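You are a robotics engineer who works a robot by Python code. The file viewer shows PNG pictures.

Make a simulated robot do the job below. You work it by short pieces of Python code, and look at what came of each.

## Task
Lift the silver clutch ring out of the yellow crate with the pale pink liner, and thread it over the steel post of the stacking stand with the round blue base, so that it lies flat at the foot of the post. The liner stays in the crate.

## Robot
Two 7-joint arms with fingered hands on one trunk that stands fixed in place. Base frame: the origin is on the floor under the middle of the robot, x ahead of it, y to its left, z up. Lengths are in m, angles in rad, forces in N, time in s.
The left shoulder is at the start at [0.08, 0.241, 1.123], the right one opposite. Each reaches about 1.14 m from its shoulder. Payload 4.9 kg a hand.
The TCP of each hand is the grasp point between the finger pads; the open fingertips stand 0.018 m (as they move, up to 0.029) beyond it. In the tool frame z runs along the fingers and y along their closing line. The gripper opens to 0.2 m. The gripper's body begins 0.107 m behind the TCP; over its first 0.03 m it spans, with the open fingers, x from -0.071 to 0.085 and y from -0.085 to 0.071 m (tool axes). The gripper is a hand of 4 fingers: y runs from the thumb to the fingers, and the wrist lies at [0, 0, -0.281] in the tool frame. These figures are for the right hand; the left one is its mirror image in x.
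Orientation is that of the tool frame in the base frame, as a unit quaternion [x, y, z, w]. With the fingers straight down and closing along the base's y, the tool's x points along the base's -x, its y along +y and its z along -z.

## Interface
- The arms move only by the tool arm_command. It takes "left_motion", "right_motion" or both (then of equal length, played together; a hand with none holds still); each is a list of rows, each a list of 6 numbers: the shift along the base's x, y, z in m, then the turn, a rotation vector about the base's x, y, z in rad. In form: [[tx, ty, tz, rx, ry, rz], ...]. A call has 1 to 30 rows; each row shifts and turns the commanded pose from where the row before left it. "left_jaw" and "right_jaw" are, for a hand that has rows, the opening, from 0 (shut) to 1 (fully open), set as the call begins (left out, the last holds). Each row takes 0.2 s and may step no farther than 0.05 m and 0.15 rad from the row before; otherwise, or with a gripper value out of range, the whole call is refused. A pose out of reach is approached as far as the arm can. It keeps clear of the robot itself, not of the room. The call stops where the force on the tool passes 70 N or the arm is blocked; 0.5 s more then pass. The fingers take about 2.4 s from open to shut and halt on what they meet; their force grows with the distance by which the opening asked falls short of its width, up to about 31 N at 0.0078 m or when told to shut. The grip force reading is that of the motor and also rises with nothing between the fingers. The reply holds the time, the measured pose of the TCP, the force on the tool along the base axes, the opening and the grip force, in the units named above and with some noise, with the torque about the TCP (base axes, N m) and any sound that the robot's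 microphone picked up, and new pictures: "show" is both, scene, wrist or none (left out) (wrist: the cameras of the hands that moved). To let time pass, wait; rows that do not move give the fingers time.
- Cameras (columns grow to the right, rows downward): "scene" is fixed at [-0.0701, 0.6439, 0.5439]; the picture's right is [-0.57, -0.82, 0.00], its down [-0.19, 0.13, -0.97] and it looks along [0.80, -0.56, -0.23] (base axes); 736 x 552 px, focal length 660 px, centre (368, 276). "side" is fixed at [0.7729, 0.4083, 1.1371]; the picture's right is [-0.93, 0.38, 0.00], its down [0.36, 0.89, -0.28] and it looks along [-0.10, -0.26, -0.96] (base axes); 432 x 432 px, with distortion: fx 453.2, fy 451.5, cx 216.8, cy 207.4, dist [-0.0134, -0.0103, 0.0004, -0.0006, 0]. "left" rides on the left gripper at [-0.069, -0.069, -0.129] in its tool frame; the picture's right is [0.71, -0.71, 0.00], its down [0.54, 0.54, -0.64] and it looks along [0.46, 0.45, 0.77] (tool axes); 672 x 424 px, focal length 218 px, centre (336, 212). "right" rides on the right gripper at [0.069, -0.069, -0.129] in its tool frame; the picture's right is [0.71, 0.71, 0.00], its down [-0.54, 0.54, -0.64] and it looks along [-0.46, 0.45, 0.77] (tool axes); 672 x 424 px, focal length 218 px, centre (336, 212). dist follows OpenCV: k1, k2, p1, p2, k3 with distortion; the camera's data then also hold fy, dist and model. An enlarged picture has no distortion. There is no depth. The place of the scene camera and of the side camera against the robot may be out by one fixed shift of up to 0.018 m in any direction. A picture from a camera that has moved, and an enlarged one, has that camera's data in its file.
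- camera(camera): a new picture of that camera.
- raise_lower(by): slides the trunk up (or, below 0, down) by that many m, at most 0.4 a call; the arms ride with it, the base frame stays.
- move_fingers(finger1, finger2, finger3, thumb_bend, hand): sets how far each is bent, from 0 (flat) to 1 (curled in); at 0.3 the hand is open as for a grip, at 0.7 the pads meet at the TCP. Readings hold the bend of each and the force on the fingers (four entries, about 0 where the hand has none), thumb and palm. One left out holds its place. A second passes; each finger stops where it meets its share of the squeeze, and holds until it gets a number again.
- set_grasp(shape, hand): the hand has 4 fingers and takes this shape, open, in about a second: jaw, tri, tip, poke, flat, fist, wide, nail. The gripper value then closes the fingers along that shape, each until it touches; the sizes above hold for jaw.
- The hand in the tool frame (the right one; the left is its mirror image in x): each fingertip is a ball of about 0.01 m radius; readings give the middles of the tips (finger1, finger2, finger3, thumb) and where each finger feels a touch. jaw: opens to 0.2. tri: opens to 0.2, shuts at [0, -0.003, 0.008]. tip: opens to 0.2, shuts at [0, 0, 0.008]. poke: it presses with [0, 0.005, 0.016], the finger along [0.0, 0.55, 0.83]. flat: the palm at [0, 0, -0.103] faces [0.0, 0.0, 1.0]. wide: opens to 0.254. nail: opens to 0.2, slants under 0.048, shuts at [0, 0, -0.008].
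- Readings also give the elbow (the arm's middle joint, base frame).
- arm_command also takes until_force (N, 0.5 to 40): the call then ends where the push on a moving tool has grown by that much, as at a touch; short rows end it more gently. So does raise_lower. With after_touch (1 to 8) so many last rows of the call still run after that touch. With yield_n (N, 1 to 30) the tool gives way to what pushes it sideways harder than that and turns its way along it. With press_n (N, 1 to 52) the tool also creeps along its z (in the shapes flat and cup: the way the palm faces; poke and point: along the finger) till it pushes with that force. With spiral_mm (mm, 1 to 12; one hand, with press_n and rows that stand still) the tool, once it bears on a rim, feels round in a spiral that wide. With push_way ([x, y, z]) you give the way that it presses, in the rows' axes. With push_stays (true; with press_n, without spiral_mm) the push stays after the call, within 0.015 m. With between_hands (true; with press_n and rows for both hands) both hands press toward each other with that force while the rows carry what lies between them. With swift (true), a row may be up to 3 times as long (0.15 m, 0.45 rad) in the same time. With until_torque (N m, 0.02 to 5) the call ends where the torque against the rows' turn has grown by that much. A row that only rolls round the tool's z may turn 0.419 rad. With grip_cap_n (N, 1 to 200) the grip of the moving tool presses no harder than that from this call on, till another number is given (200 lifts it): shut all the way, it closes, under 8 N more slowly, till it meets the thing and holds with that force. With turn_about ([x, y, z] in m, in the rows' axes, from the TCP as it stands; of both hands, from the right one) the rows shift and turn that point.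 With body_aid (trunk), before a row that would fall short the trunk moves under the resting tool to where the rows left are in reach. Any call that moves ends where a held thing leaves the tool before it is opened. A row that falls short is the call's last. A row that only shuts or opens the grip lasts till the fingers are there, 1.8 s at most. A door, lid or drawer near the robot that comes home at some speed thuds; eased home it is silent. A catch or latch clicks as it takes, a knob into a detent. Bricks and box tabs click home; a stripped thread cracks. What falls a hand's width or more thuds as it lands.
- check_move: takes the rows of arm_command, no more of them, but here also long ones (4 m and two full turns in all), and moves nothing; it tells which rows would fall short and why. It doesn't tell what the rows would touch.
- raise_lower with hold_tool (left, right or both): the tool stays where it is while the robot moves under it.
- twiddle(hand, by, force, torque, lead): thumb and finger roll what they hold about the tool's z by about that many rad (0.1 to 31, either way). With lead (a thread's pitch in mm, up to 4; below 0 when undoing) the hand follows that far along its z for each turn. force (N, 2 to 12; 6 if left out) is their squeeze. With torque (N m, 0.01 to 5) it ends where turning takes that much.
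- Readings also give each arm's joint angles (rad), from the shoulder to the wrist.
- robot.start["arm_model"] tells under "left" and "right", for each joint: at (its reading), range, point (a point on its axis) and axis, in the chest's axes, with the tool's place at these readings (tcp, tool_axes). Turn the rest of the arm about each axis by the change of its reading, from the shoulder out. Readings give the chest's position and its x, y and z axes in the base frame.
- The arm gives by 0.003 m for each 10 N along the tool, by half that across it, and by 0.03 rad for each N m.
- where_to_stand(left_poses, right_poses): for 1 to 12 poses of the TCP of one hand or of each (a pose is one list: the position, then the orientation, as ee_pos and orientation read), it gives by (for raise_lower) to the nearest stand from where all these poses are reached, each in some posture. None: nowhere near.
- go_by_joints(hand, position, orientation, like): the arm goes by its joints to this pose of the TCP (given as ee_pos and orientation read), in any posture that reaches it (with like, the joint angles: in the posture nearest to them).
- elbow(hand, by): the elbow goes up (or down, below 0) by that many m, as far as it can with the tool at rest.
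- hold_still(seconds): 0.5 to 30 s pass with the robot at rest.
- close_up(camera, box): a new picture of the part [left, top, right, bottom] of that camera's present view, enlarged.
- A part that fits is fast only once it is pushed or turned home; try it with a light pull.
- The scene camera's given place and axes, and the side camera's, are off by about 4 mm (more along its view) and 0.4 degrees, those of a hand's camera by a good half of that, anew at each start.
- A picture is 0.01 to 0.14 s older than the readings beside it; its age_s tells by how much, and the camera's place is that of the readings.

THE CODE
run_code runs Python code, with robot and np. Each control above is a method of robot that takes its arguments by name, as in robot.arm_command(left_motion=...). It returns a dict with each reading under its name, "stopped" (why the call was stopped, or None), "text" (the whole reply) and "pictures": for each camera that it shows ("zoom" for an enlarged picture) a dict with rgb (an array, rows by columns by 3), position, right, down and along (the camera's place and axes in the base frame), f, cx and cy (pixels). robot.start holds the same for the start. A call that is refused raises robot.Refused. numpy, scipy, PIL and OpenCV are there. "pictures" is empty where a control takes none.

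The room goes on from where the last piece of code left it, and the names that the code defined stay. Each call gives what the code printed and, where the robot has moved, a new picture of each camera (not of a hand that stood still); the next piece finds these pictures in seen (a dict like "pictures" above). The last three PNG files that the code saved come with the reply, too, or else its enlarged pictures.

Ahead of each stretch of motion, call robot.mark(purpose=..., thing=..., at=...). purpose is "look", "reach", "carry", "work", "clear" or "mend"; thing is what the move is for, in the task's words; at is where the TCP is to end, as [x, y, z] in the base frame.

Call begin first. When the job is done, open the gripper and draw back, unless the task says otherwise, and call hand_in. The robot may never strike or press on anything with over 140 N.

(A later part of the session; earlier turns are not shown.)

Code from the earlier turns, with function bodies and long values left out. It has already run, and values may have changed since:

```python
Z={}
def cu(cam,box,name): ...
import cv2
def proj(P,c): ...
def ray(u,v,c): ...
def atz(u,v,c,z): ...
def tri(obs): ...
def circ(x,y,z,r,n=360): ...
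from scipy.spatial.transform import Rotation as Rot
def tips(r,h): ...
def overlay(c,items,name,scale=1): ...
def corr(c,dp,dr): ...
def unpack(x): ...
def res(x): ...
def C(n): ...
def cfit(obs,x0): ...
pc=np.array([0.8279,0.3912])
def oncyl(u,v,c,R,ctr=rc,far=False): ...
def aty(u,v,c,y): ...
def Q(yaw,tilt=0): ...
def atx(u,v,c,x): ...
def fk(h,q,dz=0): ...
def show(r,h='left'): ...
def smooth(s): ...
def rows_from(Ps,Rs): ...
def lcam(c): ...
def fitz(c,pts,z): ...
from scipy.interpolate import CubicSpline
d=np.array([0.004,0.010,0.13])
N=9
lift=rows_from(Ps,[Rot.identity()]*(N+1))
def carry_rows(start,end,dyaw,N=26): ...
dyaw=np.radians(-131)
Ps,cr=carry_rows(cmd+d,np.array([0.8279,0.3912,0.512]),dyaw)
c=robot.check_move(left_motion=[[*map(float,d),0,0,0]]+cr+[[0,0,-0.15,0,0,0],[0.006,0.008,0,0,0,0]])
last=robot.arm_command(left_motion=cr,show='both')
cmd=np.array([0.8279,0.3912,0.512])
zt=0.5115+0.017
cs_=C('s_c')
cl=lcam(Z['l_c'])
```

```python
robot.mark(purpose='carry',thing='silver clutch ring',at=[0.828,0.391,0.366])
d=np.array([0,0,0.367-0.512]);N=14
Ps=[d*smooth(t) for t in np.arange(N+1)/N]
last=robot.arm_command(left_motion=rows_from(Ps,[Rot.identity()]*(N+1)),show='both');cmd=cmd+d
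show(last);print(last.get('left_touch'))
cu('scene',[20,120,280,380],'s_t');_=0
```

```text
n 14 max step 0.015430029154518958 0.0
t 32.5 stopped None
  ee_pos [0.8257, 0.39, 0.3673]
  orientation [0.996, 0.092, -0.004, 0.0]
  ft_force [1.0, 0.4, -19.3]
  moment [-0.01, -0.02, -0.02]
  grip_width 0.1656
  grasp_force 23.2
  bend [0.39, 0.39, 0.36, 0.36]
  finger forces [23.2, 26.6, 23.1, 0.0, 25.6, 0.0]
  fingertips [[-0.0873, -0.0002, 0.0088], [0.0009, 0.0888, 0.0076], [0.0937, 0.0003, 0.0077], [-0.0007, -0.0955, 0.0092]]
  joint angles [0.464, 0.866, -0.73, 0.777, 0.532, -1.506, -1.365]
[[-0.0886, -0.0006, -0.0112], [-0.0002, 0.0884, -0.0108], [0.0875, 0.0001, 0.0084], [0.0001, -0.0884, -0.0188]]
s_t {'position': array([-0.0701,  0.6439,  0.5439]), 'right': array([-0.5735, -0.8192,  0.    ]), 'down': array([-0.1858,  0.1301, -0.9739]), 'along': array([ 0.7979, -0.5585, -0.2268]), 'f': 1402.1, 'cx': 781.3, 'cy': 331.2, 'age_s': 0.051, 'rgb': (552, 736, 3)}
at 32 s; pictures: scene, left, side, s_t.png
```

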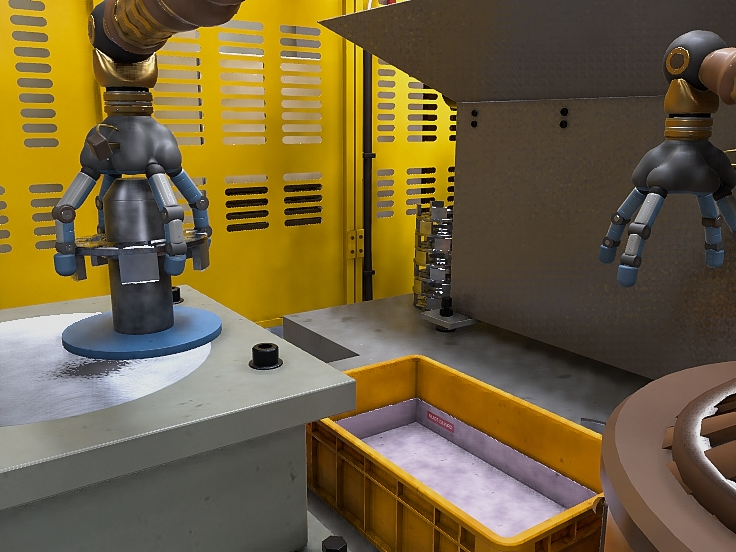

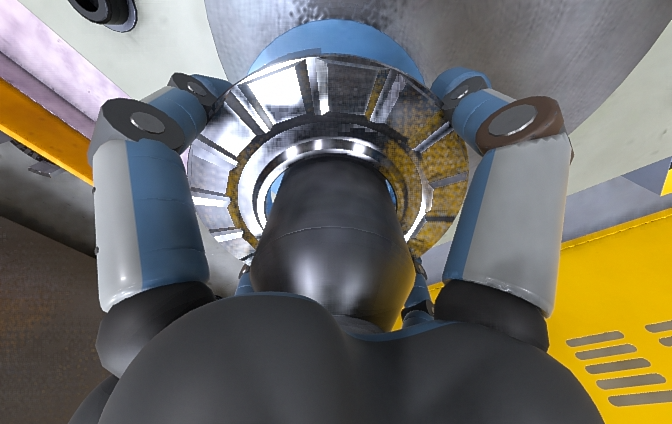

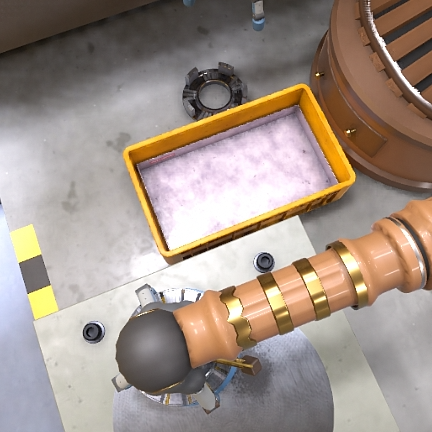

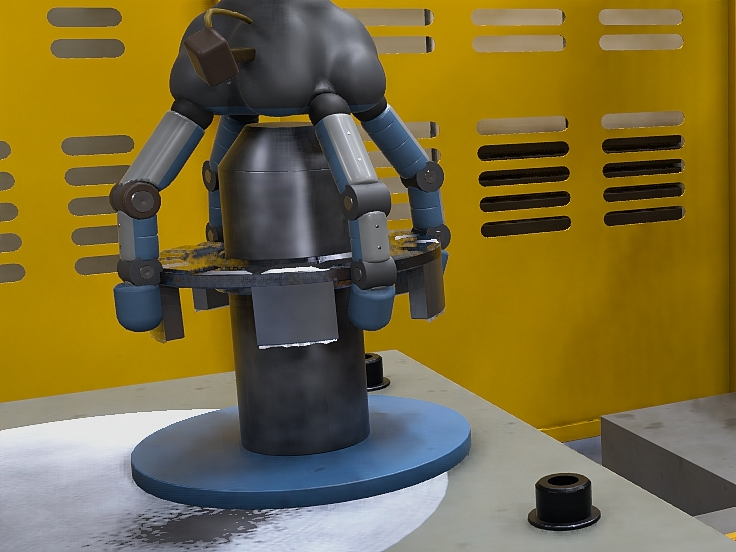

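```python
robot.mark(purpose='carry',thing='silver clutch ring',at=[0.832,0.397,0.365])
ang=np.radians(55.5);U=np.array([np.cos(ang),np.sin(ang),0]);V=np.array([-np.sin(ang),np.cos(ang),0])
ref=robot.close_up(camera='scene',box=[50,290,240,370])['pictures']['zoom']
rows=[[*map(float,U*0.002+np.array([0,0,-0.0005 if i<4 else 0])),0,0,0] for i in range(7)]
print(robot.check_move(left_motion=rows)['text'])
last=robot.arm_command(left_motion=rows,until_force=18,show='both');show(last);print(last.get('left_touch'))
print('along',np.array(last['left_ft_force'])@U,'across',np.array(last['left_ft_force'])@V,'offset',(np.array(last['left_ee_pos'])-[*pc,0])@U)
def shift(a,b,box):
    x0,y0,x1,y1=box
    A=cv2.cvtColor(a['rgb'],cv2.COLOR_RGB2GRAY).astype(np.float32)[y0:y1,x0:x1];B=cv2.cvtColor(b['rgb'],cv2.COLOR_RGB2GRAY).astype(np.float32)[y0:y1,x0:x1]
    return cv2.phaseCorrelate(A,B,cv2.createHanningWindow(A.shape[::-1],cv2.CV_32F))
def blue(p):
    a=p['rgb'].astype(int);m=((a[...,2]-a[...,0])>35).astype(np.uint8);m=cv2.morphologyEx(m,cv2.MORPH_OPEN,np.ones((3,3)))
    n,l,st,ce=cv2.connectedComponentsWithStats(m);i=1+st[1:,4].argmax();return st[i],ce[i]
now=robot.close_up(camera='scene',box=[50,290,240,370])['pictures']['zoom']
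print(blue(ref),blue(now))
```

```text
every row is in reach
left fingertips at the last pose, as now bent (base frame): [[0.749, 0.386, 0.357], [0.851, 0.315, 0.357], [0.928, 0.419, 0.356], [0.818, 0.497, 0.356]]
t 34.3 stopped None
  ee_pos [0.8339, 0.3996, 0.3646]
  orientation [0.996, 0.091, -0.003, -0.001]
  ft_force [-8.3, -9.8, -17.8]
  moment [0.16, -0.14, -0.02]
  grip_width 0.1655
  grasp_force 22.6
  bend [0.39, 0.38, 0.37, 0.36]
  finger forces [27.4, 30.9, 22.1, 0.0, 24.1, 0.1]
  fingertips [[-0.0873, -0.0002, 0.0088], [-0.0022, 0.0903, 0.0082], [0.0931, 0.0022, 0.0084], [-0.0003, -0.0944, 0.0092]]
  joint angles [0.445, 0.895, -0.721, 0.7, 0.543, -1.47, -1.393]
[[-0.0897, 0.0, -0.013], [-0.0013, 0.0902, -0.0113], [0.0875, 0.0026, 0.0078], [-0.0002, -0.0881, -0.018]]
along -12.777608414971867 across 1.289466243699369 offset 0.010321097405973947
(array([   51,   183,   614,   208, 53719], dtype=int32), array([424.8599, 309.9892])) (array([   50,   182,   605,   208, 54349], dtype=int32), array([416.374 , 308.4801]))
at 34 s; pictures: scene, left, side, 073_zoom.png, 076_zoom.png
```

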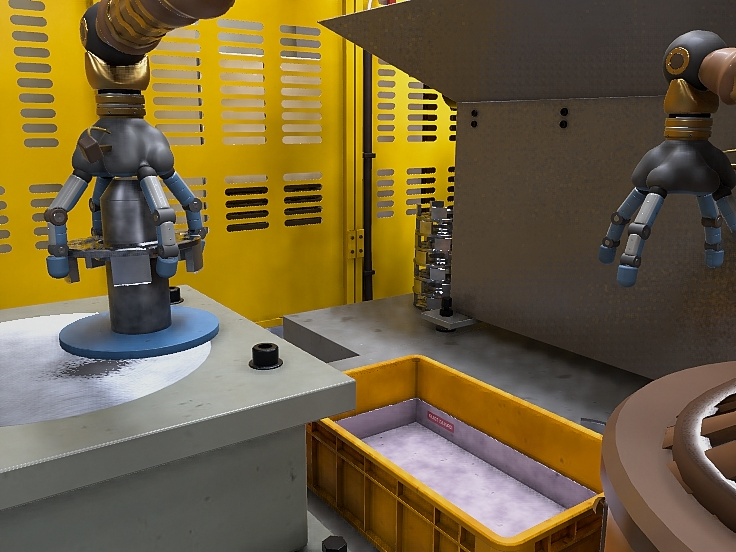

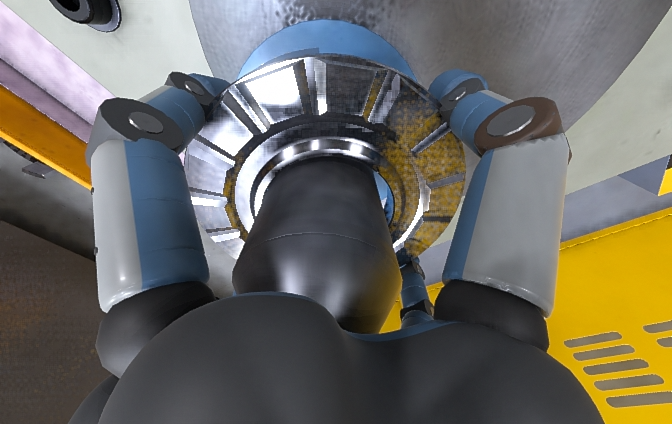

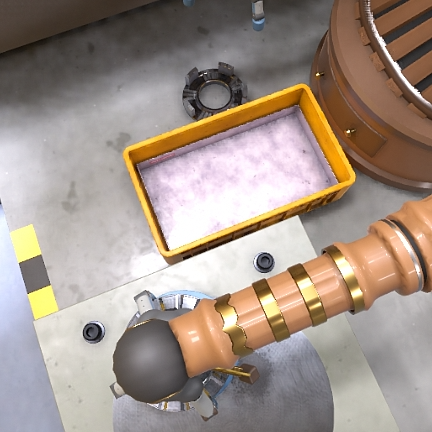

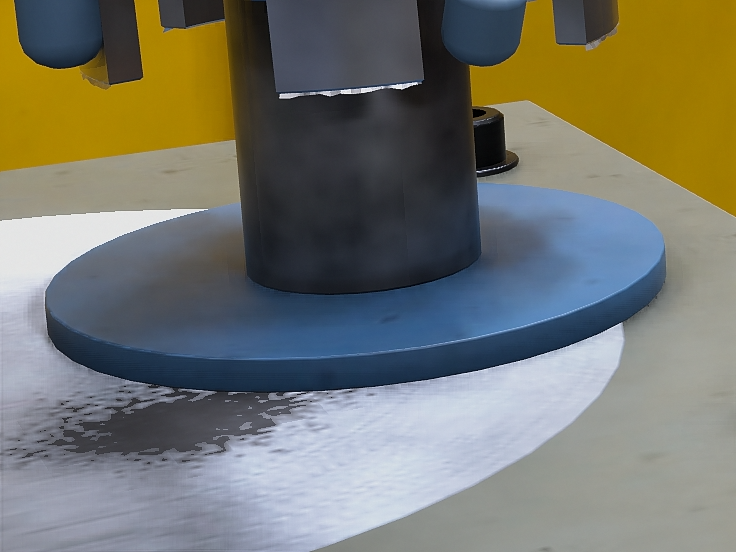

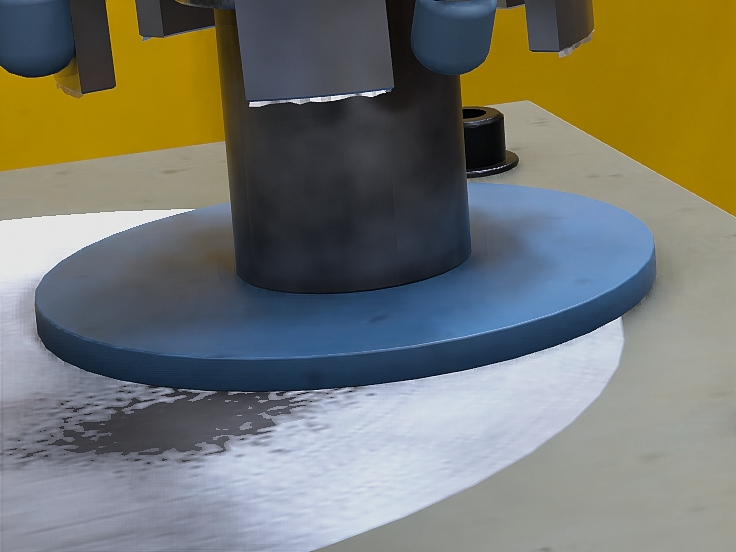

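```python
cmd=cmd+U*0.014+[0,0,-0.002]
robot.mark(purpose='carry',thing='silver clutch ring',at=[0.80,0.35,0.335])
last=robot.move_fingers(finger3=0.3,thumb_bend=0.3,hand='left');print(last['text'])
def rep(r):
    F=np.array(r['left_ft_force']);print('along',F@U,'across',F@V,'z',F[2],'offset',(np.array(r['left_ee_pos'])-[*pc,0])@U)
rep(last)
now=robot.close_up(camera='scene',box=[50,290,240,370])['pictures']['zoom'];print(blue(now))
cu('scene',[20,120,280,380],'s_u');_=0
```

```text
t: 35.5
left_ee_pos: [0.835, 0.3991, 0.369]
left_orientation: [0.996, 0.089, 0.006, -0.011]
left_ft_force: [-10.0, -10.0, -10.7]
left_mean force: [-7.6, -8.49, -13.72]
left_moment: [0.93, -0.62, -0.07]
left_grip_width: 0.11
left_grasp_force: 25.6
left_shape: fingers
left_bend: [0.42, 0.42, 0.33, 0.3]
left_finger forces: [20.4, 20.8, 2.7, 0.1, 7.2, 0.0]
left_fingertips: [[-0.0802, -0.0041, 0.0086], [0.0045, 0.0809, 0.009], [0.1009, 0.0023, 0.0121], [-0.0007, -0.0999, 0.0128]]
left_touch: [[-0.082, -0.0046, -0.0119], [0.0042, 0.0839, -0.012], [0.093, 0.0036, 0.0123], [-0.0007, -0.0928, 0.013]]
left_joint angles: [0.454, 0.885, -0.733, 0.735, 0.524, -1.473, -1.379]
left_elbow: [0.4213, 0.375, 0.7226]
right_ee_pos: [0.4461, -0.2632, 0.3378]
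right_orientation: [0.001, 1.0, -0.001, -0.001]
right_ft_force: [-0.5, 0.7, -0.1]
right_mean force: [-0.13, 0.24, -0.1]
right_moment: [-0.01, -0.01, 0.0]
right_grip_width: 0.2
right_grasp_force: 0.1
right_shape: jaw
right_bend: [0.3, 0.3, 0.3, 0.3]
right_finger forces: [0.0, 0.0, 0.0, 0.0, 0.1, 0.1]
right_fingertips: [[0.1093, 0.0001, 0.0084], [-0.0005, 0.1092, 0.0076], [-0.1092, -0.0008, 0.0082], [0.0002, -0.1092, 0.008]]
right_joint angles: [0.161, -0.185, -0.089, 2.065, -0.017, -1.878, -1.649]
right_elbow: [0.0393, -0.2315, 0.5366]
trunk travel left (down, up): [-0.001, 0.839]
chest position: [0.0054, 0.0009, 0.9818]
chest axes: [[1.0, -0.0001, -0.0045], [0.0001, 1.0, -0.0008], [0.0045, 0.0008, 1.0]]
along -13.905324255468486 across 2.5771995169718283 z -10.7 offset 0.01053208117228025
(array([   19,   181,   604,   207, 53374], dtype=int32), array([384.6938, 307.2813]))
s_u {'position': array([-0.0701,  0.6439,  0.5439]), 'right': array([-0.5735, -0.8192,  0.    ]), 'down': array([-0.1858,  0.1301, -0.9739]), 'along': array([ 0.7979, -0.5585, -0.2268]), 'f': 1402.1, 'cx': 781.3, 'cy': 331.2, 'age_s': 0.047, 'rgb': (552, 736, 3)}
at 36 s; pictures: scene, left, side, s_u.png
```

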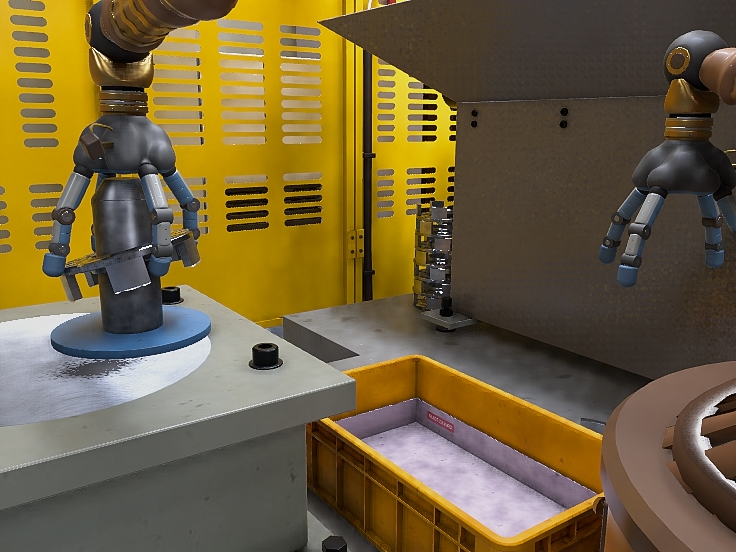

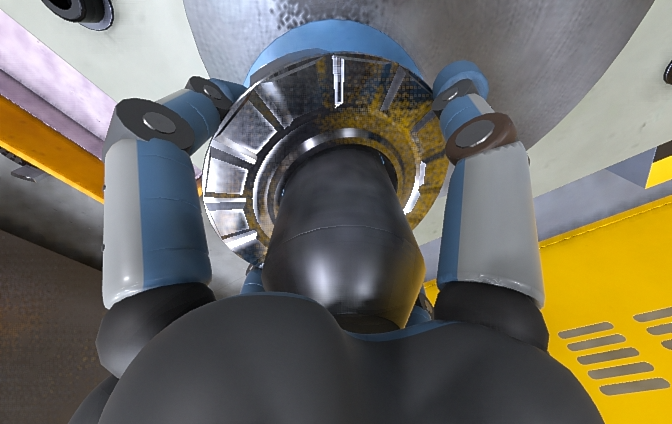

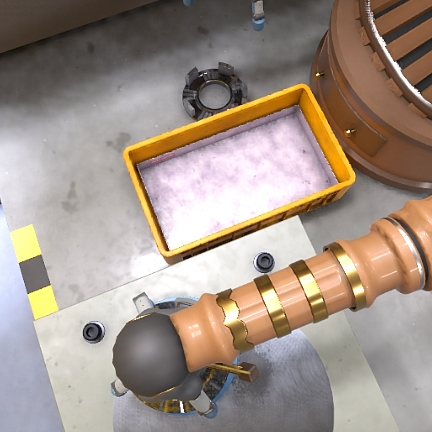

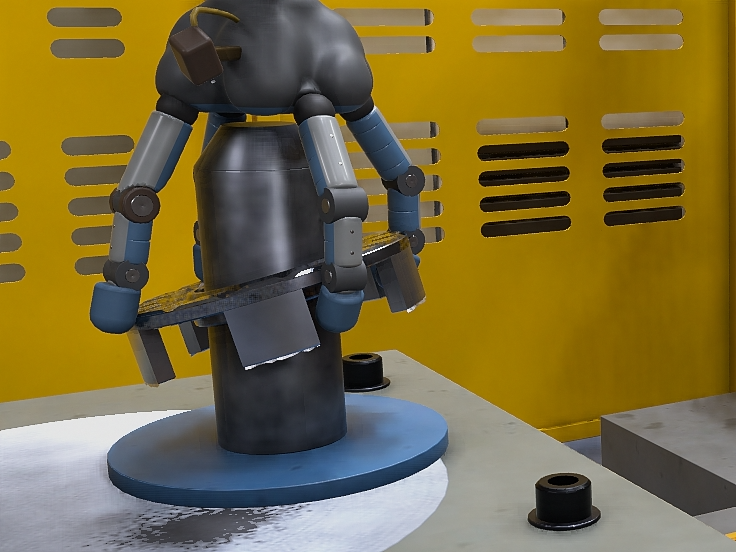

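```python
last=robot.hold_still(seconds=0.5);show(last);print(last.get('left_touch'),last.get('left_mean force'));rep(last)
p=cu('scene',[30,110,250,370],'s_v');c=C('s_v')
p2=cu('side',[95,275,265,432],'d_v')
p3=cu('left',[150,0,520,330],'l_v')
print(tips(last,'left'))
```

```text
t 36.0 stopped None
  ee_pos [0.835, 0.3991, 0.369]
  orientation [0.996, 0.088, 0.006, -0.011]
  ft_force [-8.3, -8.5, -11.9]
  moment [0.92, -0.64, -0.04]
  grip_width 0.11
  grasp_force 25.3
  bend [0.42, 0.42, 0.33, 0.3]
  finger forces [20.2, 20.4, 2.8, 0.0, 7.3, 0.0]
  fingertips [[-0.0802, -0.0041, 0.0086], [0.0045, 0.0809, 0.009], [0.1009, 0.0023, 0.0121], [-0.0007, -0.0999, 0.0128]]
  joint angles [0.454, 0.885, -0.733, 0.735, 0.524, -1.473, -1.379]
[[-0.0829, -0.0038, -0.0119], [0.0039, 0.0834, -0.0114], [0.0936, 0.0032, 0.0116], [-0.001, -0.0935, 0.0126]] [-9.0, -8.47, -10.71]
along -11.706244369763247 across 2.025794351701652 z -11.9 offset 0.01053208117228025
s_v {'position': array([-0.0701,  0.6439,  0.5439]), 'right': array([-0.5735, -0.8192,  0.    ]), 'down': array([-0.1858,  0.1301, -0.9739]), 'along': array([ 0.7979, -0.5585, -0.2268]), 'f': 1402.1, 'cx': 781.3, 'cy': 352.4, 'age_s': 0.093, 'rgb': (552, 736, 3)}
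d_v {'position': array([0.7729, 0.4083, 1.1371]), 'right': array([-0.9265,  0.3764,  0.    ]), 'down': array([ 0.3618,  0.8906, -0.2757]), 'along': array([-0.1038, -0.2554, -0.9612]), 'f': 1146.9, 'cx': 309.3, 'cy': -149.2, 'age_s': 0.037, 'rgb': (432, 432, 3)}
l_v {'position': array([0.7531, 0.4533, 0.4972]), 'right': array([0.5704, 0.8211, 0.024 ]), 'down': array([ 0.6223, -0.451 ,  0.6399]), 'along': array([ 0.5362, -0.35  , -0.7681]), 'f': 279.8, 'cx': 337.3, 'cy': 272.4, 'age_s': 0.038, 'rgb': (424, 672, 3)}
[[0.7554 0.3893 0.3594]
 [0.8537 0.3205 0.3584]
 [0.9349 0.4148 0.3583]
 [0.8169 0.4976 0.3583]]
at 36 s; pictures: scene, side, s_v.png, d_v.png, l_v.png
```

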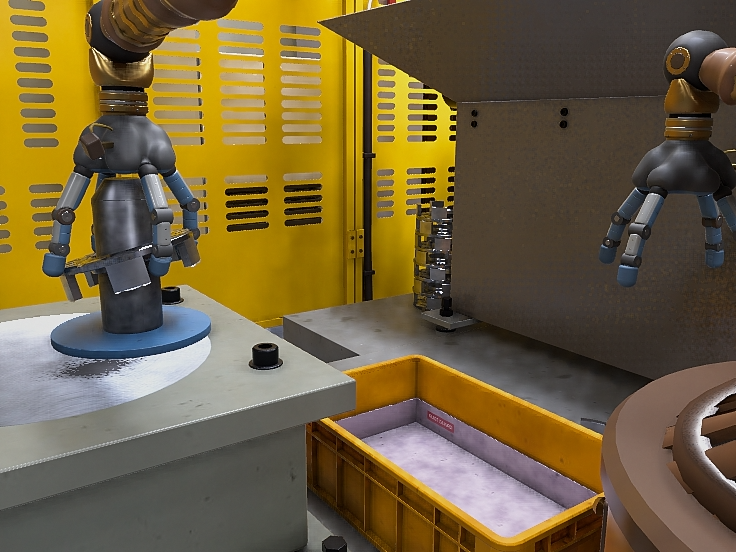

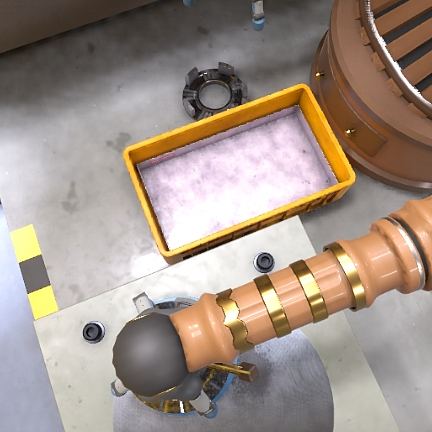

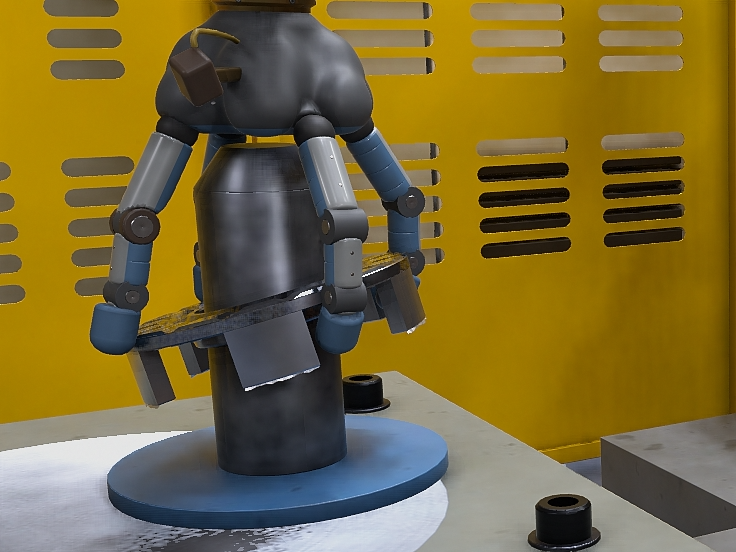

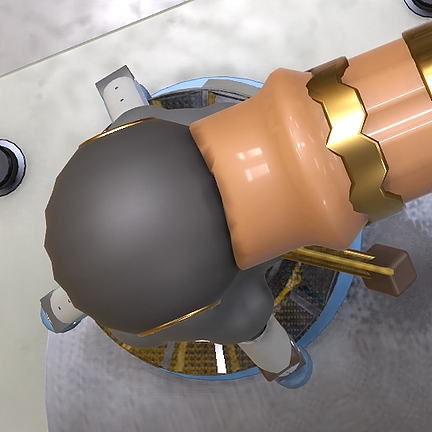

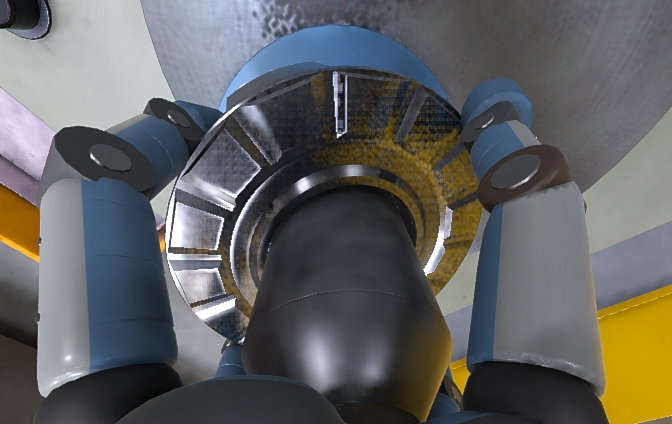

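```python
c=C('s_v')
print('base side',fitz(C('d_v'),[(207,77),(361,230),(215,380),(160,90),(330,325)],0.259))
print('base scene',fitz(c,[(107,478),(447,443),(250,513),(380,417),(380,492),(170,437)],0.259))
print('foot',fitz(c,[(218,464),(346,457),(280,475)],0.259))
Rh=Rot.from_quat(last['left_orientation']);ph=np.array(last['left_ee_pos'])
def inplane(u,v,c,n):
    n=Rh.apply(n);d=ray(u,v,c);P=c['position']+d*((ph-c['position'])@n)/(d@n);return Rh.inv().apply(P-ph)
for q in [(177,129),(135,225),(126,296),(114,331)]:print('thumb',inplane(*q,c,[1,0,0]))
for q in [(360,127),(404,201),(409,262)]:print('f2',inplane(*q,c,[1,0,0]))
print('hand tilt',Rh.apply([0,0,-1]),Rh.apply([0,0,-1])@U,Rh.apply([0,0,-1])@V)
T=ph+Rh.apply(np.array(last['left_touch']));print(T)
```

```text
base side (array([0.8389, 0.4032]), 0.1052)
base scene (array([0.8387, 0.4032]), 0.1062)
foot (array([0.8431, 0.4016]), 0.0409)
thumb [ 0.     -0.0579 -0.1057]
thumb [-0.     -0.0861 -0.0505]
thumb [ 0.     -0.0942 -0.009 ]
thumb [ 0.     -0.1025  0.0111]
f2 [ 0.      0.0605 -0.1041]
f2 [-0.      0.091  -0.0539]
f2 [-0.      0.0934 -0.0121]
hand tilt [-0.01   -0.023   0.9997] -0.024603697276183504 -0.00475516522316497
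[[0.7526 0.388  0.3798]
 [0.8534 0.3174 0.3787]
 [0.9278 0.4126 0.3586]
 [0.8177 0.4912 0.3583]]
at 36 s; pictures: none, as the robot has not moved
```

```python
pc2=np.array([0.839,0.403])
def post_d(P,pcx):
    r=np.linalg.norm(P[:,:2]-pcx,axis=1);z=P[:,2]
    prof=np.array([[0,0.4633],[0.022,0.4633],[0.04,0.438],[0.04,0.259]]);q=np.c_[r,z];dm=np.full(len(P),9.)
    for a,b in zip(prof[:-1],prof[1:]):
        t=np.clip(((q-a)@(b-a))/((b-a)@(b-a)),0,1);dm=np.minimum(dm,np.linalg.norm(q-a-t[:,None]*(b-a),axis=1))
    inside=(z<0.4633)&(r<np.interp(z,[0.438,0.4633],[0.04,0.022]))
    return np.where(inside,-dm,dm)
def finger(dirv,J):
    J=np.array(J);s=np.linspace(0,len(J)-1,40);r=np.interp(s,range(len(J)),J[:,0]);z=np.interp(s,range(len(J)),J[:,1])
    return np.c_[r*dirv[0],r*dirv[1],z]
farJ=[(0.058,-0.106),(0.084,-0.05),(0.091,-0.01),(0.098,0.012)];nearJ=[(0.058,-0.106),(0.09,-0.054),(0.091,-0.014),(0.08,0.009)]
FAR=np.r_[finger((1,0),farJ),finger((0,-1),farJ)];NEAR=np.r_[finger((-1,0),nearJ),finger((0,1),nearJ)]
PALM=np.array([[r*np.cos(a),r*np.sin(a),z] for r in np.linspace(0,0.069,12) for a in np.linspace(0,2*np.pi,72) for z in (-0.103,-0.12)])
hook=T[:2].mean(0)
def pose_at(beta,dz,du=0,ph=ph,Rh=Rh,hook=hook):
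    Rr=Rot.from_rotvec(-V*beta);return hook+Rr.apply(ph-hook)+[0,0,-dz]+U*du,Rr*Rh
def clear(p,R,pcx=pc2):
    return post_d(p+R.apply(PALM),pcx).min(),post_d(p+R.apply(FAR),pcx).min()-0.013,post_d(p+R.apply(NEAR),pcx).min()-0.013,(p+R.apply(NEAR))[:,2].min()-0.012-0.259
print(hook,pose_at(0.5,0)[1].apply([0,0,-1])@U)
for b in range(0,64,4):
    best=None
    for dz in np.arange(0,0.11,0.001):
        cl_=clear(*pose_at(np.radians(b),dz))
        if cl_[0]>=0.005 and cl_[1]>=0.002: best=(dz,cl_)
        else: break
    print(b,best and (round(best[0],3),np.round(best[1],4)))
```

```text
[0.803  0.3527 0.3793] -0.5008667621768642
0 (np.float64(0.003), array([0.0054, 0.0131, 0.024 , 0.0843]))
4 (np.float64(0.006), array([0.0056, 0.012 , 0.0265, 0.0814]))
8 (np.float64(0.01), array([0.0052, 0.0105, 0.0279, 0.0775]))
12 (np.float64(0.014), array([0.0052, 0.0092, 0.0268, 0.0737]))
16 (np.float64(0.018), array([0.0059, 0.0081, 0.0258, 0.07  ]))
20 (np.float64(0.024), array([0.0056, 0.006 , 0.0248, 0.0645]))
24 (np.float64(0.03), array([0.0059, 0.0041, 0.0239, 0.059 ]))
28 (np.float64(0.037), array([0.0055, 0.0021, 0.0229, 0.0526]))
32 (np.float64(0.04), array([0.0099, 0.0024, 0.0221, 0.0503]))
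36 (np.float64(0.046), array([0.0124, 0.0021, 0.0212, 0.0451]))
40 (np.float64(0.067), array([0.0054, 0.0028, 0.0205, 0.025 ]))
44 (np.float64(0.084), array([0.0053, 0.0054, 0.0197, 0.0089]))
48 (np.float64(0.109), array([ 0.0098,  0.0076,  0.0192, -0.015 ]))
52 (np.float64(0.109), array([ 0.0206,  0.0087,  0.0185, -0.0139]))
56 (np.float64(0.109), array([ 0.0314,  0.0096,  0.0179, -0.0128]))
60 (np.float64(0.109), array([ 0.0422,  0.0106,  0.0174, -0.0115]))
at 36 s; pictures: none, as the robot has not moved
```

```python
from scipy.interpolate import PchipInterpolator
DZ=PchipInterpolator([0,10,20,30,40,48,52],[0,0.008,0.018,0.029,0.046,0.069,0.086])
for b in range(0,53,4):print(b,np.round(clear(*pose_at(np.radians(b),float(DZ(b)))),4),np.round(clear(*pose_at(np.radians(b),float(DZ(b)),-0.004)),4))
def piv_rows(bs):
    return [[0,0,-float(DZ(b1)-DZ(b0)),*map(float,-V*np.radians(b1-b0))] for b0,b1 in zip(bs[:-1],bs[1:])]
Ps=[];Rs=[]
for b in np.linspace(0,52,14):
    p_,R_=pose_at(np.radians(b),float(DZ(b)));Ps.append(p_);Rs.append(R_)
print(robot.check_move(left_motion=rows_from(Ps,Rs))['text']);pend=Ps[-1];print(pend)
robot.mark(purpose='carry',thing='silver clutch ring',at=[float(a) for a in pend])
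last=robot.arm_command(left_motion=piv_rows([0,1.5,4,6.5,8]),turn_about=[float(a) for a in hook-ph],press_n=8,push_way=[float(a) for a in U],show='scene')
print(last['text'][-400:]);show(last);print(last.get('left_touch'));rep(last)
def state(r):
    R=Rot.from_quat(r['left_orientation']);p=np.array(r['left_ee_pos']);print('beta',np.degrees(np.arcsin(-R.apply([0,0,-1])@U)),'side',np.degrees(np.arcsin(R.apply([0,0,-1])@V)))
    t=r.get('left_touch')
    if t:
        t=[a for a in t if a is not None and len(a)==3]
        T=p+R.apply(np.array(t));print('touch U,V,z',np.c_[(T-[*pc2,0])@U,(T-[*pc2,0])@V,T[:,2]])
    print('clear',np.round(clear(p,R),4))
    now=robot.close_up(camera='scene',box=[50,290,240,370])['pictures']['zoom'];print(blue(now))
state(last)
cu('scene',[30,110,250,370],'s_w');_=0
```

```text
0 [0.0084 0.0143 0.0254 0.0873] [0.0084 0.012  0.0281 0.0873]
4 [0.0086 0.0133 0.028  0.0844] [0.0089 0.0113 0.0308 0.0844]
8 [0.0089 0.0124 0.0279 0.0812] [0.0095 0.0105 0.0309 0.0812]
12 [0.0093 0.0115 0.0268 0.0779] [0.0104 0.0098 0.0298 0.0779]
16 [0.0099 0.0103 0.0258 0.0742] [0.0114 0.009  0.0287 0.0742]
20 [0.0109 0.0093 0.0248 0.0705] [0.0127 0.0081 0.0277 0.0705]
24 [0.0126 0.0084 0.0239 0.0669] [0.0145 0.0076 0.0267 0.0669]
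28 [0.0147 0.0076 0.0229 0.0631] [0.0166 0.0069 0.0258 0.0631]
32 [0.0169 0.0064 0.0221 0.0585] [0.0188 0.0062 0.0248 0.0585]
36 [0.0185 0.0052 0.0212 0.0529] [0.0211 0.0054 0.024  0.0529]
40 [0.0204 0.0044 0.0205 0.046 ] [0.0228 0.0051 0.0232 0.046 ]
44 [0.0215 0.0054 0.0197 0.0368] [0.0247 0.0067 0.0224 0.0368]
48 [0.0235 0.0076 0.0191 0.025 ] [0.0267 0.0082 0.0217 0.025 ]
52 [0.023  0.0087 0.0184 0.0091] [0.0266 0.0092 0.0211 0.0091]
n 13 max step 0.014155047605448489 0.06981317007977329
every row is in reach
left fingertips at the last pose, as now bent (base frame): [[0.764, 0.403, 0.28], [0.862, 0.335, 0.279], [0.918, 0.393, 0.375], [0.8, 0.475, 0.375]]
[0.8273 0.3879 0.3313]
, [-0.1092, -0.0008, 0.0082], [0.0002, -0.1092, 0.008]]
right_joint angles: [0.161, -0.183, -0.089, 2.063, -0.017, -1.88, -1.649]
right_elbow: [0.0393, -0.2315, 0.5366]
left joints allow a turn about the tool's z of: [1.92, -4.712]
trunk travel left (down, up): [-0.001, 0.839]
chest position: [0.005, 0.0005, 0.9818]
chest axes: [[1.0, -0.0004, -0.004], [0.0004, 1.0, -0.0005], [0.004, 0.0005, 1.0]]
t 37.3 stopped None
  ee_pos [0.8336, 0.3954, 0.3702]
  orientation [0.993, 0.089, 0.046, -0.055]
  ft_force [-7.8, -13.1, -6.3]
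  moment [0.34, -0.26, -0.04]
  grip_width 0.1152
  grasp_force 15.7
  bend [0.44, 0.44, 0.31, 0.31]
  finger forces [14.8, 16.2, 0.0, 0.1, 0.1, 0.0]
  fingertips [[-0.0737, -0.0049, 0.0089], [0.004, 0.0735, 0.0087], [0.1081, 0.0021, 0.0088], [0.0001, -0.1105, 0.0079]]
  joint angles [0.504, 0.808, -0.789, 0.92, 0.412, -1.484, -1.292]
[[-0.0803, -0.005, -0.0144], [0.0042, 0.0804, -0.0131], None, None]
along -15.214021718962101 across -0.9917374324635876 z -6.3 offset 0.00668984554268402
beta 8.226919620287916 side 0.04096790855297639
touch U,V,z [[-0.0638  0.0607  0.3768]
 [-0.0648 -0.0594  0.3755]]
clear [0.0091 0.0108 0.0324 0.0822]
(array([   18,   181,   605,   207, 53098], dtype=int32), array([385.3926, 307.339 ]))
s_w {'position': array([-0.0701,  0.6439,  0.5439]), 'right': array([-0.5735, -0.8192,  0.    ]), 'down': array([-0.1858,  0.1301, -0.9739]), 'along': array([ 0.7979, -0.5585, -0.2268]), 'f': 1402.1, 'cx': 781.3, 'cy': 352.4, 'age_s': 0.065, 'rgb': (552, 736, 3)}
at 37 s; pictures: scene, left, side, s_w.png
```

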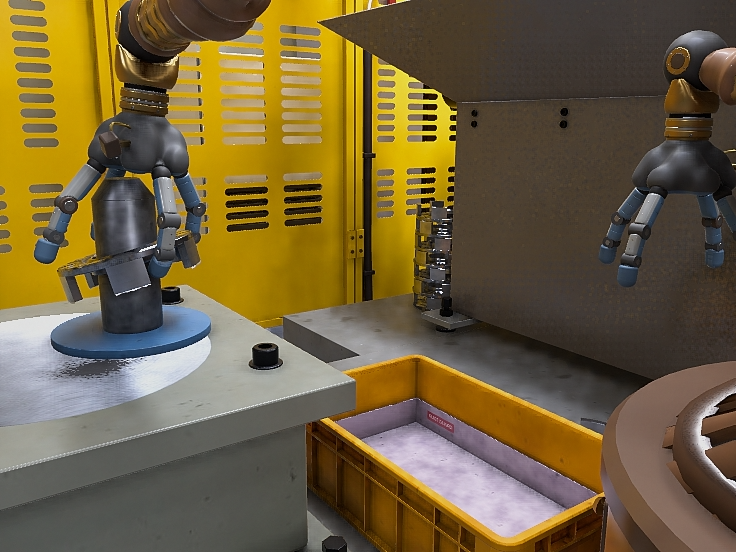

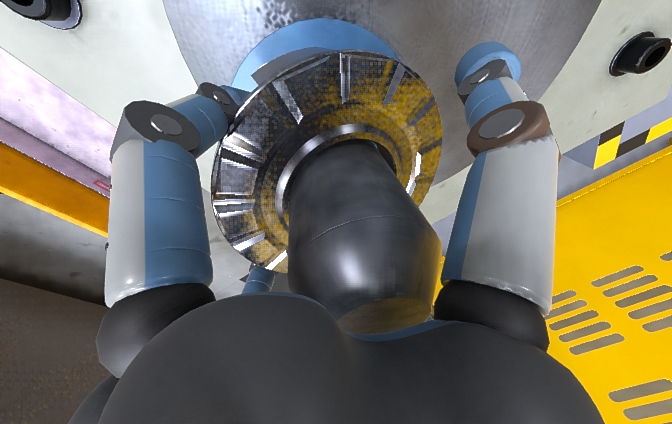

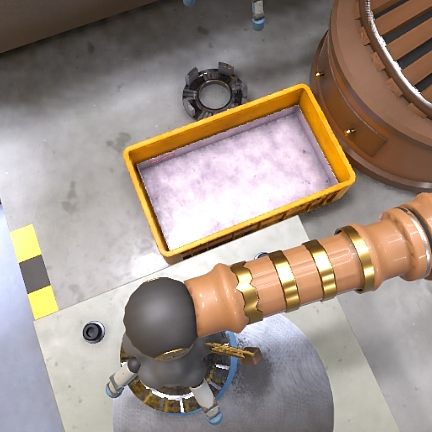

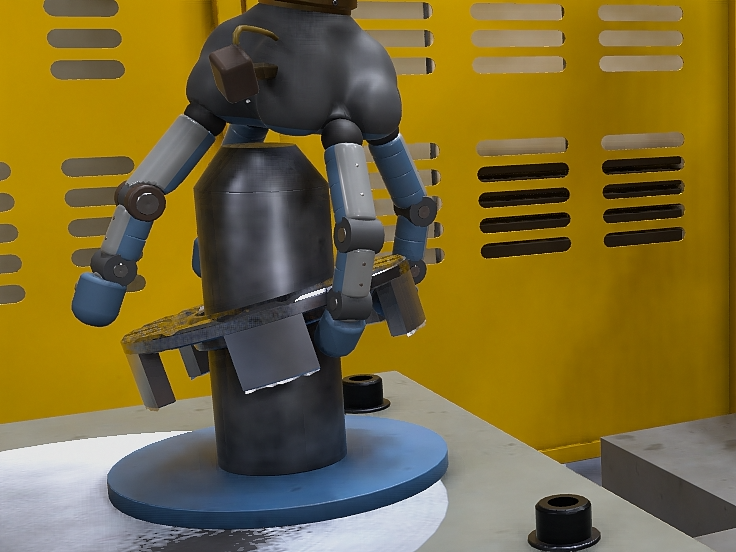

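```python
def hookpt(r):
    R=Rot.from_quat(r['left_orientation']);return R.apply(np.array(r['left_touch'][:2],float).mean(0))
bs=8+(38-8)*smooth(np.arange(15)/14)
last=robot.arm_command(left_motion=piv_rows(bs),turn_about=[float(a) for a in hookpt(last)],press_n=10,push_way=[float(a) for a in U],show='scene')
show(last);print(last.get('left_touch'));rep(last);state(last)
cu('scene',[30,110,280,370],'s_w');_=0
```

```text
t 40.6 stopped None
  ee_pos [0.8295, 0.389, 0.3636]
  orientation [0.943, 0.083, 0.207, -0.248]
  ft_force [-7.8, -10.1, -6.1]
  moment [0.09, -0.08, -0.13]
  grip_width 0.1132
  grasp_force 10.1
  bend [0.47, 0.46, 0.31, 0.31]
  finger forces [9.6, 9.9, 0.0, 0.1, 0.0, 0.1]
  fingertips [[-0.0674, -0.0011, 0.0088], [0.0018, 0.0692, 0.0088], [0.1081, 0.0021, 0.0088], [0.0001, -0.1105, 0.0079]]
  joint angles [0.578, 0.621, -1.014, 1.192, -0.126, -1.389, -0.997]
[[-0.0759, -0.004, -0.0182], [0.0033, 0.0759, -0.0169], None, None]
along -12.741643153096055 across 0.7074812783109109 z -6.1 offset -0.0009068276358886594
beta 37.68310396779651 side 0.19619812240380555
touch U,V,z [[-0.0679  0.0568  0.347 ]
 [-0.0683 -0.0557  0.3455]]
clear [0.021  0.0051 0.0266 0.0508]
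(array([    3,   181,   620,   208, 52156], dtype=int32), array([364.6305, 311.7672]))
s_w {'position': array([-0.0701,  0.6439,  0.5439]), 'right': array([-0.5735, -0.8192,  0.    ]), 'down': array([-0.1858,  0.1301, -0.9739]), 'along': array([ 0.7979, -0.5585, -0.2268]), 'f': 1402.1, 'cx': 781.3, 'cy': 352.4, 'age_s': 0.062, 'rgb': (552, 736, 3)}
at 41 s; pictures: scene, left, side, s_w.png
```

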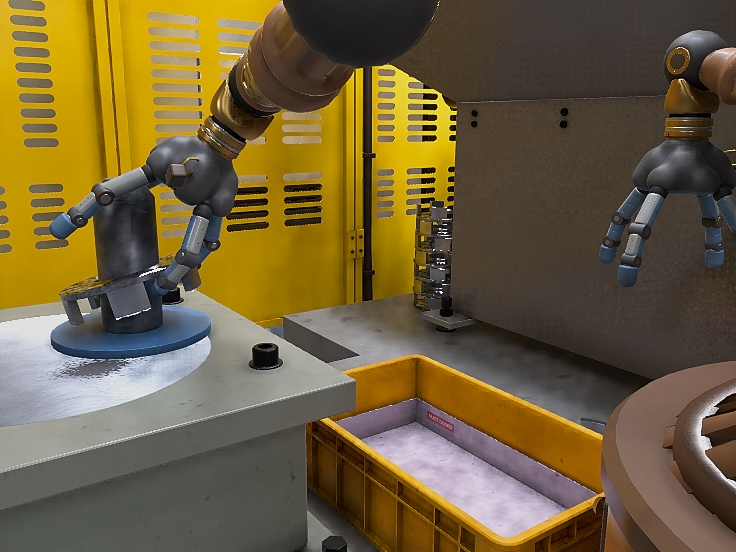

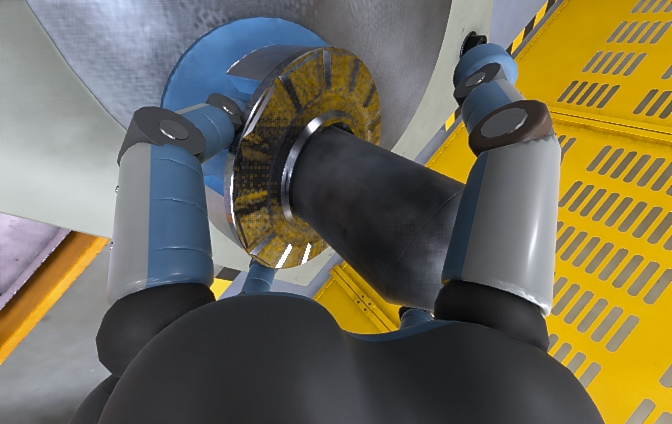

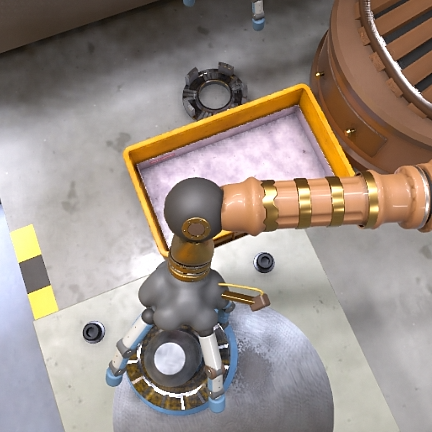

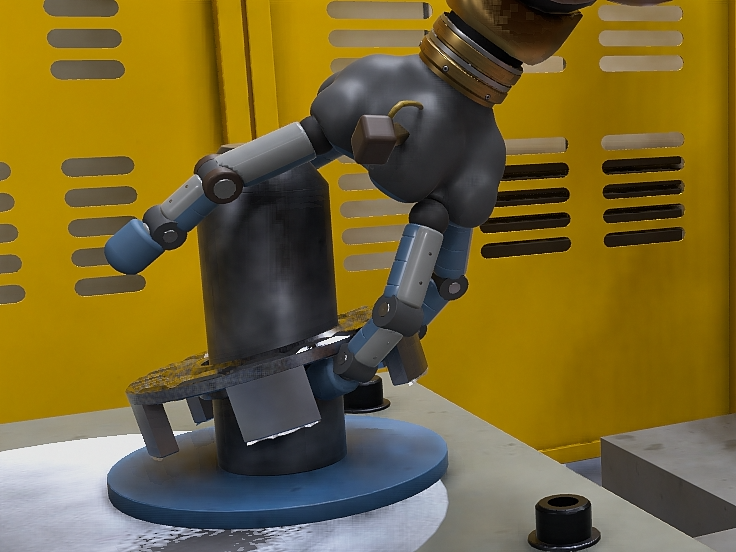

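```python
farJ=[(0.058,-0.106),(0.088,-0.053),(0.102,-0.014),(0.109,0.008)];nearJ=[(0.058,-0.106),(0.085,-0.05),(0.083,-0.012),(0.068,0.009)]
FAR=np.r_[finger((1,0),farJ),finger((0,-1),farJ)];NEAR=np.r_[finger((-1,0),nearJ),finger((0,1),nearJ)]
ph2=np.array(last['left_ee_pos']);Rh2=Rot.from_quat(last['left_orientation']);hk=hookpt(last);hook2=ph2+hk
N=13;ts=np.arange(N+1)/N
db=np.radians(9.5)*smooth(ts/0.85);dz=0.0535*smooth(ts);du=-0.003*smooth(ts)
for b,z,u in zip(db,dz,du):print(round(np.degrees(b),1),round(z,4),np.round(clear(*pose_at(b,z,u,ph2,Rh2,hook2)),4))
rows=[[*map(float,U*(du[i+1]-du[i])+np.array([0,0,-(dz[i+1]-dz[i])])),*map(float,-V*(db[i+1]-db[i]))] for i in range(N)]
pend=pose_at(db[-1],dz[-1],du[-1],ph2,Rh2,hook2)[0]
ok=min(min(clear(*pose_at(b,z,u,ph2,Rh2,hook2))) for b,z,u in zip(db,dz,du))>0.003
if ok:
    robot.mark(purpose='carry',thing='silver clutch ring',at=[float(a) for a in pend])
    last=robot.arm_command(left_motion=rows,turn_about=[float(a) for a in hk],show='scene')
    show(last);print(last.get('left_touch'));rep(last);state(last)
    cu('scene',[30,140,280,380],'s_w');cu('side',[95,275,265,432],'d_w')
```

```text
0.0 0.0 [0.021  0.0086 0.0159 0.056 ]
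0.2 0.0009 [0.0208 0.0084 0.0158 0.0552]
0.8 0.0034 [0.0202 0.0078 0.0158 0.0529]
1.7 0.0072 [0.019  0.0071 0.0157 0.0493]
2.8 0.0121 [0.0177 0.0068 0.0157 0.0449]
4.1 0.0177 [0.017  0.0072 0.0156 0.0397]
5.4 0.0237 [0.0168 0.0083 0.0156 0.0341]
6.6 0.0298 [0.0164 0.0093 0.0156 0.0284]
7.7 0.0358 [0.0158 0.0102 0.0156 0.0228]
8.6 0.0414 [0.0149 0.011  0.0156 0.0176]
9.3 0.0463 [0.0137 0.0115 0.0157 0.0129]
9.5 0.0501 [0.0127 0.0117 0.0158 0.0092]
9.5 0.0526 [0.0122 0.0118 0.0159 0.0067]
9.5 0.0535 [0.0122 0.0118 0.0159 0.0058]
t 43.4 stopped None
  ee_pos [0.8251, 0.3871, 0.3184]
  orientation [0.911, 0.081, 0.257, -0.312]
  ft_force [-3.4, -4.5, -9.6]
  moment [0.21, -0.2, -0.05]
  grip_width 0.1117
  grasp_force 7.6
  bend [0.49, 0.48, 0.31, 0.32]
  finger forces [8.1, 7.0, 0.0, 0.1, 0.0, 0.1]
  fingertips [[-0.0629, -0.0023, 0.009], [0.002, 0.0639, 0.0089], [0.1081, 0.0021, 0.0088], [0.0001, -0.1105, 0.0079]]
  joint angles [0.525, 0.586, -1.079, 1.058, -0.335, -1.278, -0.808]
[[-0.0733, -0.0036, -0.0203], [0.0039, 0.0728, -0.0197], None, None]
along -5.634349054343502 across 0.2532009751531057 z -9.6 offset -0.0049648548367398045
beta 47.68745534066678 side -0.075500206150801
touch U,V,z [[-0.069   0.0571  0.2959]
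 [-0.0685 -0.0515  0.2953]]
clear [0.0108 0.0098 0.0122 0.0055]
(array([   14,   235,   608,   154, 33647], dtype=int32), array([344.6521, 334.1683]))
s_w {'position': array([-0.0701,  0.6439,  0.5439]), 'right': array([-0.5735, -0.8192,  0.    ]), 'down': array([-0.1858,  0.1301, -0.9739]), 'along': array([ 0.7979, -0.5585, -0.2268]), 'f': 1518.9, 'cx': 846.4, 'cy': 312.8, 'age_s': 0.047, 'rgb': (552, 736, 3)}
d_w {'position': array([0.7729, 0.4083, 1.1371]), 'right': array([-0.9265,  0.3764,  0.    ]), 'down': array([ 0.3618,  0.8906, -0.2757]), 'along': array([-0.1038, -0.2554, -0.9612]), 'f': 1146.9, 'cx': 309.3, 'cy': -149.2, 'age_s': 0.058, 'rgb': (432, 432, 3)}
at 43 s; pictures: scene, left, side, s_w.png, d_w.png
```

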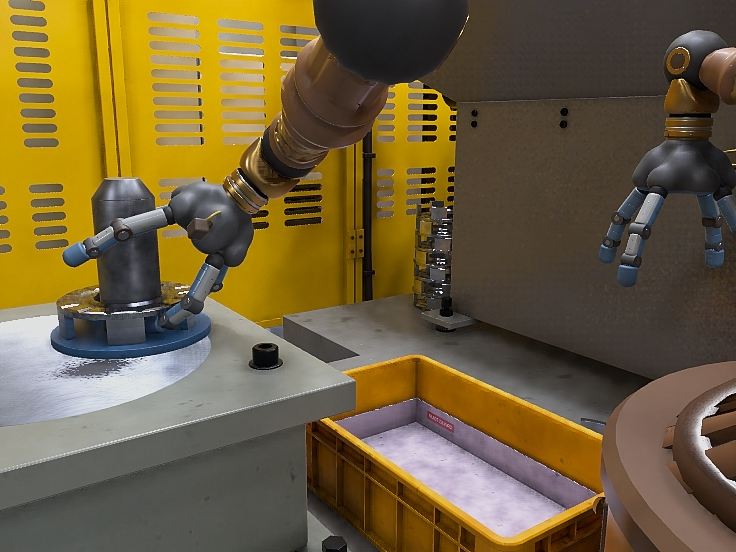

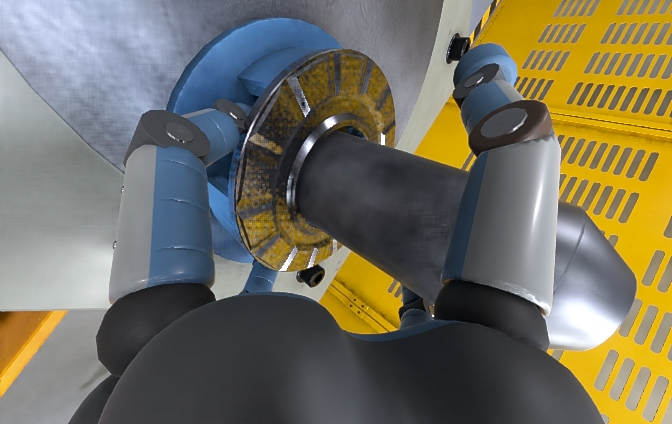

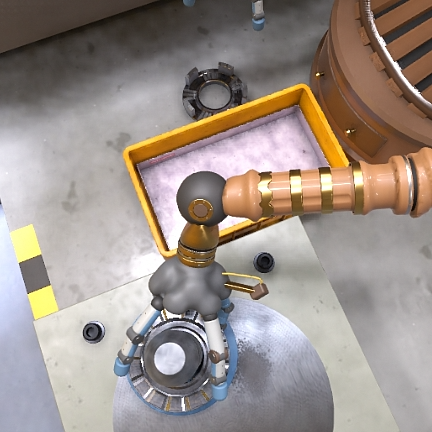

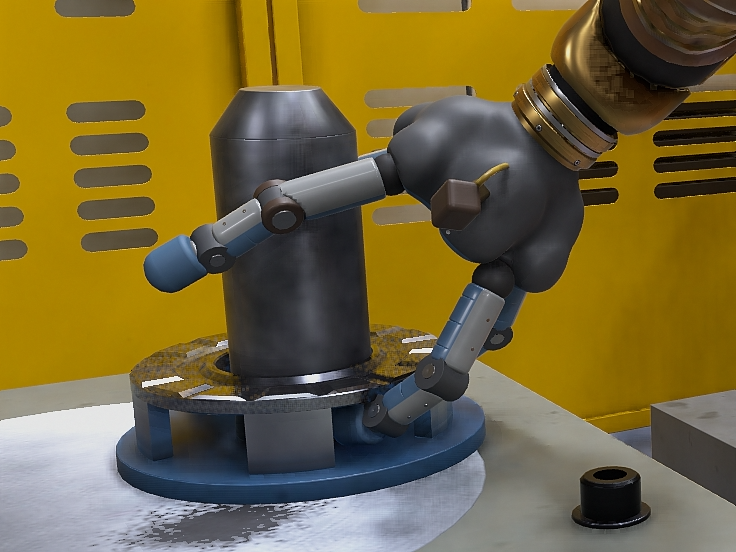

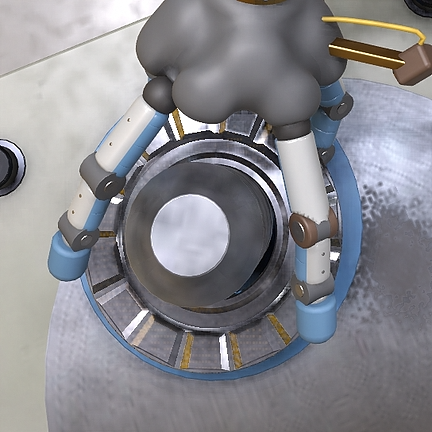

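```python
robot.mark(purpose='clear',thing='silver clutch ring',at=[0.72,0.25,0.46])
last=robot.move_fingers(finger1=0.46,finger2=0.46,hand='left')
show(last);print(last.get('left_touch'),last.get('left_mean force'));rep(last)
Tt=tips(last,'left');print(np.c_[(Tt-[*pc2,0])@U,(Tt-[*pc2,0])@V,Tt[:,2]])
cu('scene',[40,250,240,370],'s_w');_=0
```

```text
t 45.4 stopped None
  ee_pos [0.8245, 0.3914, 0.3158]
  orientation [0.912, 0.082, 0.253, -0.311]
  ft_force [0.5, -0.5, 1.6]
  moment [-0.04, -0.05, 0.0]
  grip_width 0.1176
  grasp_force 0.4
  bend [0.46, 0.47, 0.3, 0.31]
  finger forces [0.1, 0.7, 0.0, 0.0, 0.1, 0.0]
  fingertips [[-0.07, -0.0004, 0.0084], [-0.0021, 0.0683, 0.0067], [0.1086, -0.0002, 0.0082], [-0.0004, -0.1128, 0.0084]]
  joint angles [0.52, 0.592, -1.072, 1.038, -0.326, -1.267, -0.81]
[None, [-0.0083, 0.0678, 0.0184], None, None] [-0.45, -0.9, -1.02]
along -0.12885997584859143 across -0.6952662127734243 z 1.6 offset -0.0017609559678199774
[[-0.045   0.0555  0.2744]
 [-0.0466 -0.041   0.2742]
 [ 0.0405 -0.0717  0.366 ]
 [ 0.0423  0.0849  0.3693]]
s_w {'position': array([-0.0701,  0.6439,  0.5439]), 'right': array([-0.5735, -0.8192,  0.    ]), 'down': array([-0.1858,  0.1301, -0.9739]), 'along': array([ 0.7979, -0.5585, -0.2268]), 'f': 2430.3, 'cx': 1207.0, 'cy': 150.9, 'age_s': 0.055, 'rgb': (552, 736, 3)}
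at 45 s; pictures: scene, left, side, s_w.png
```

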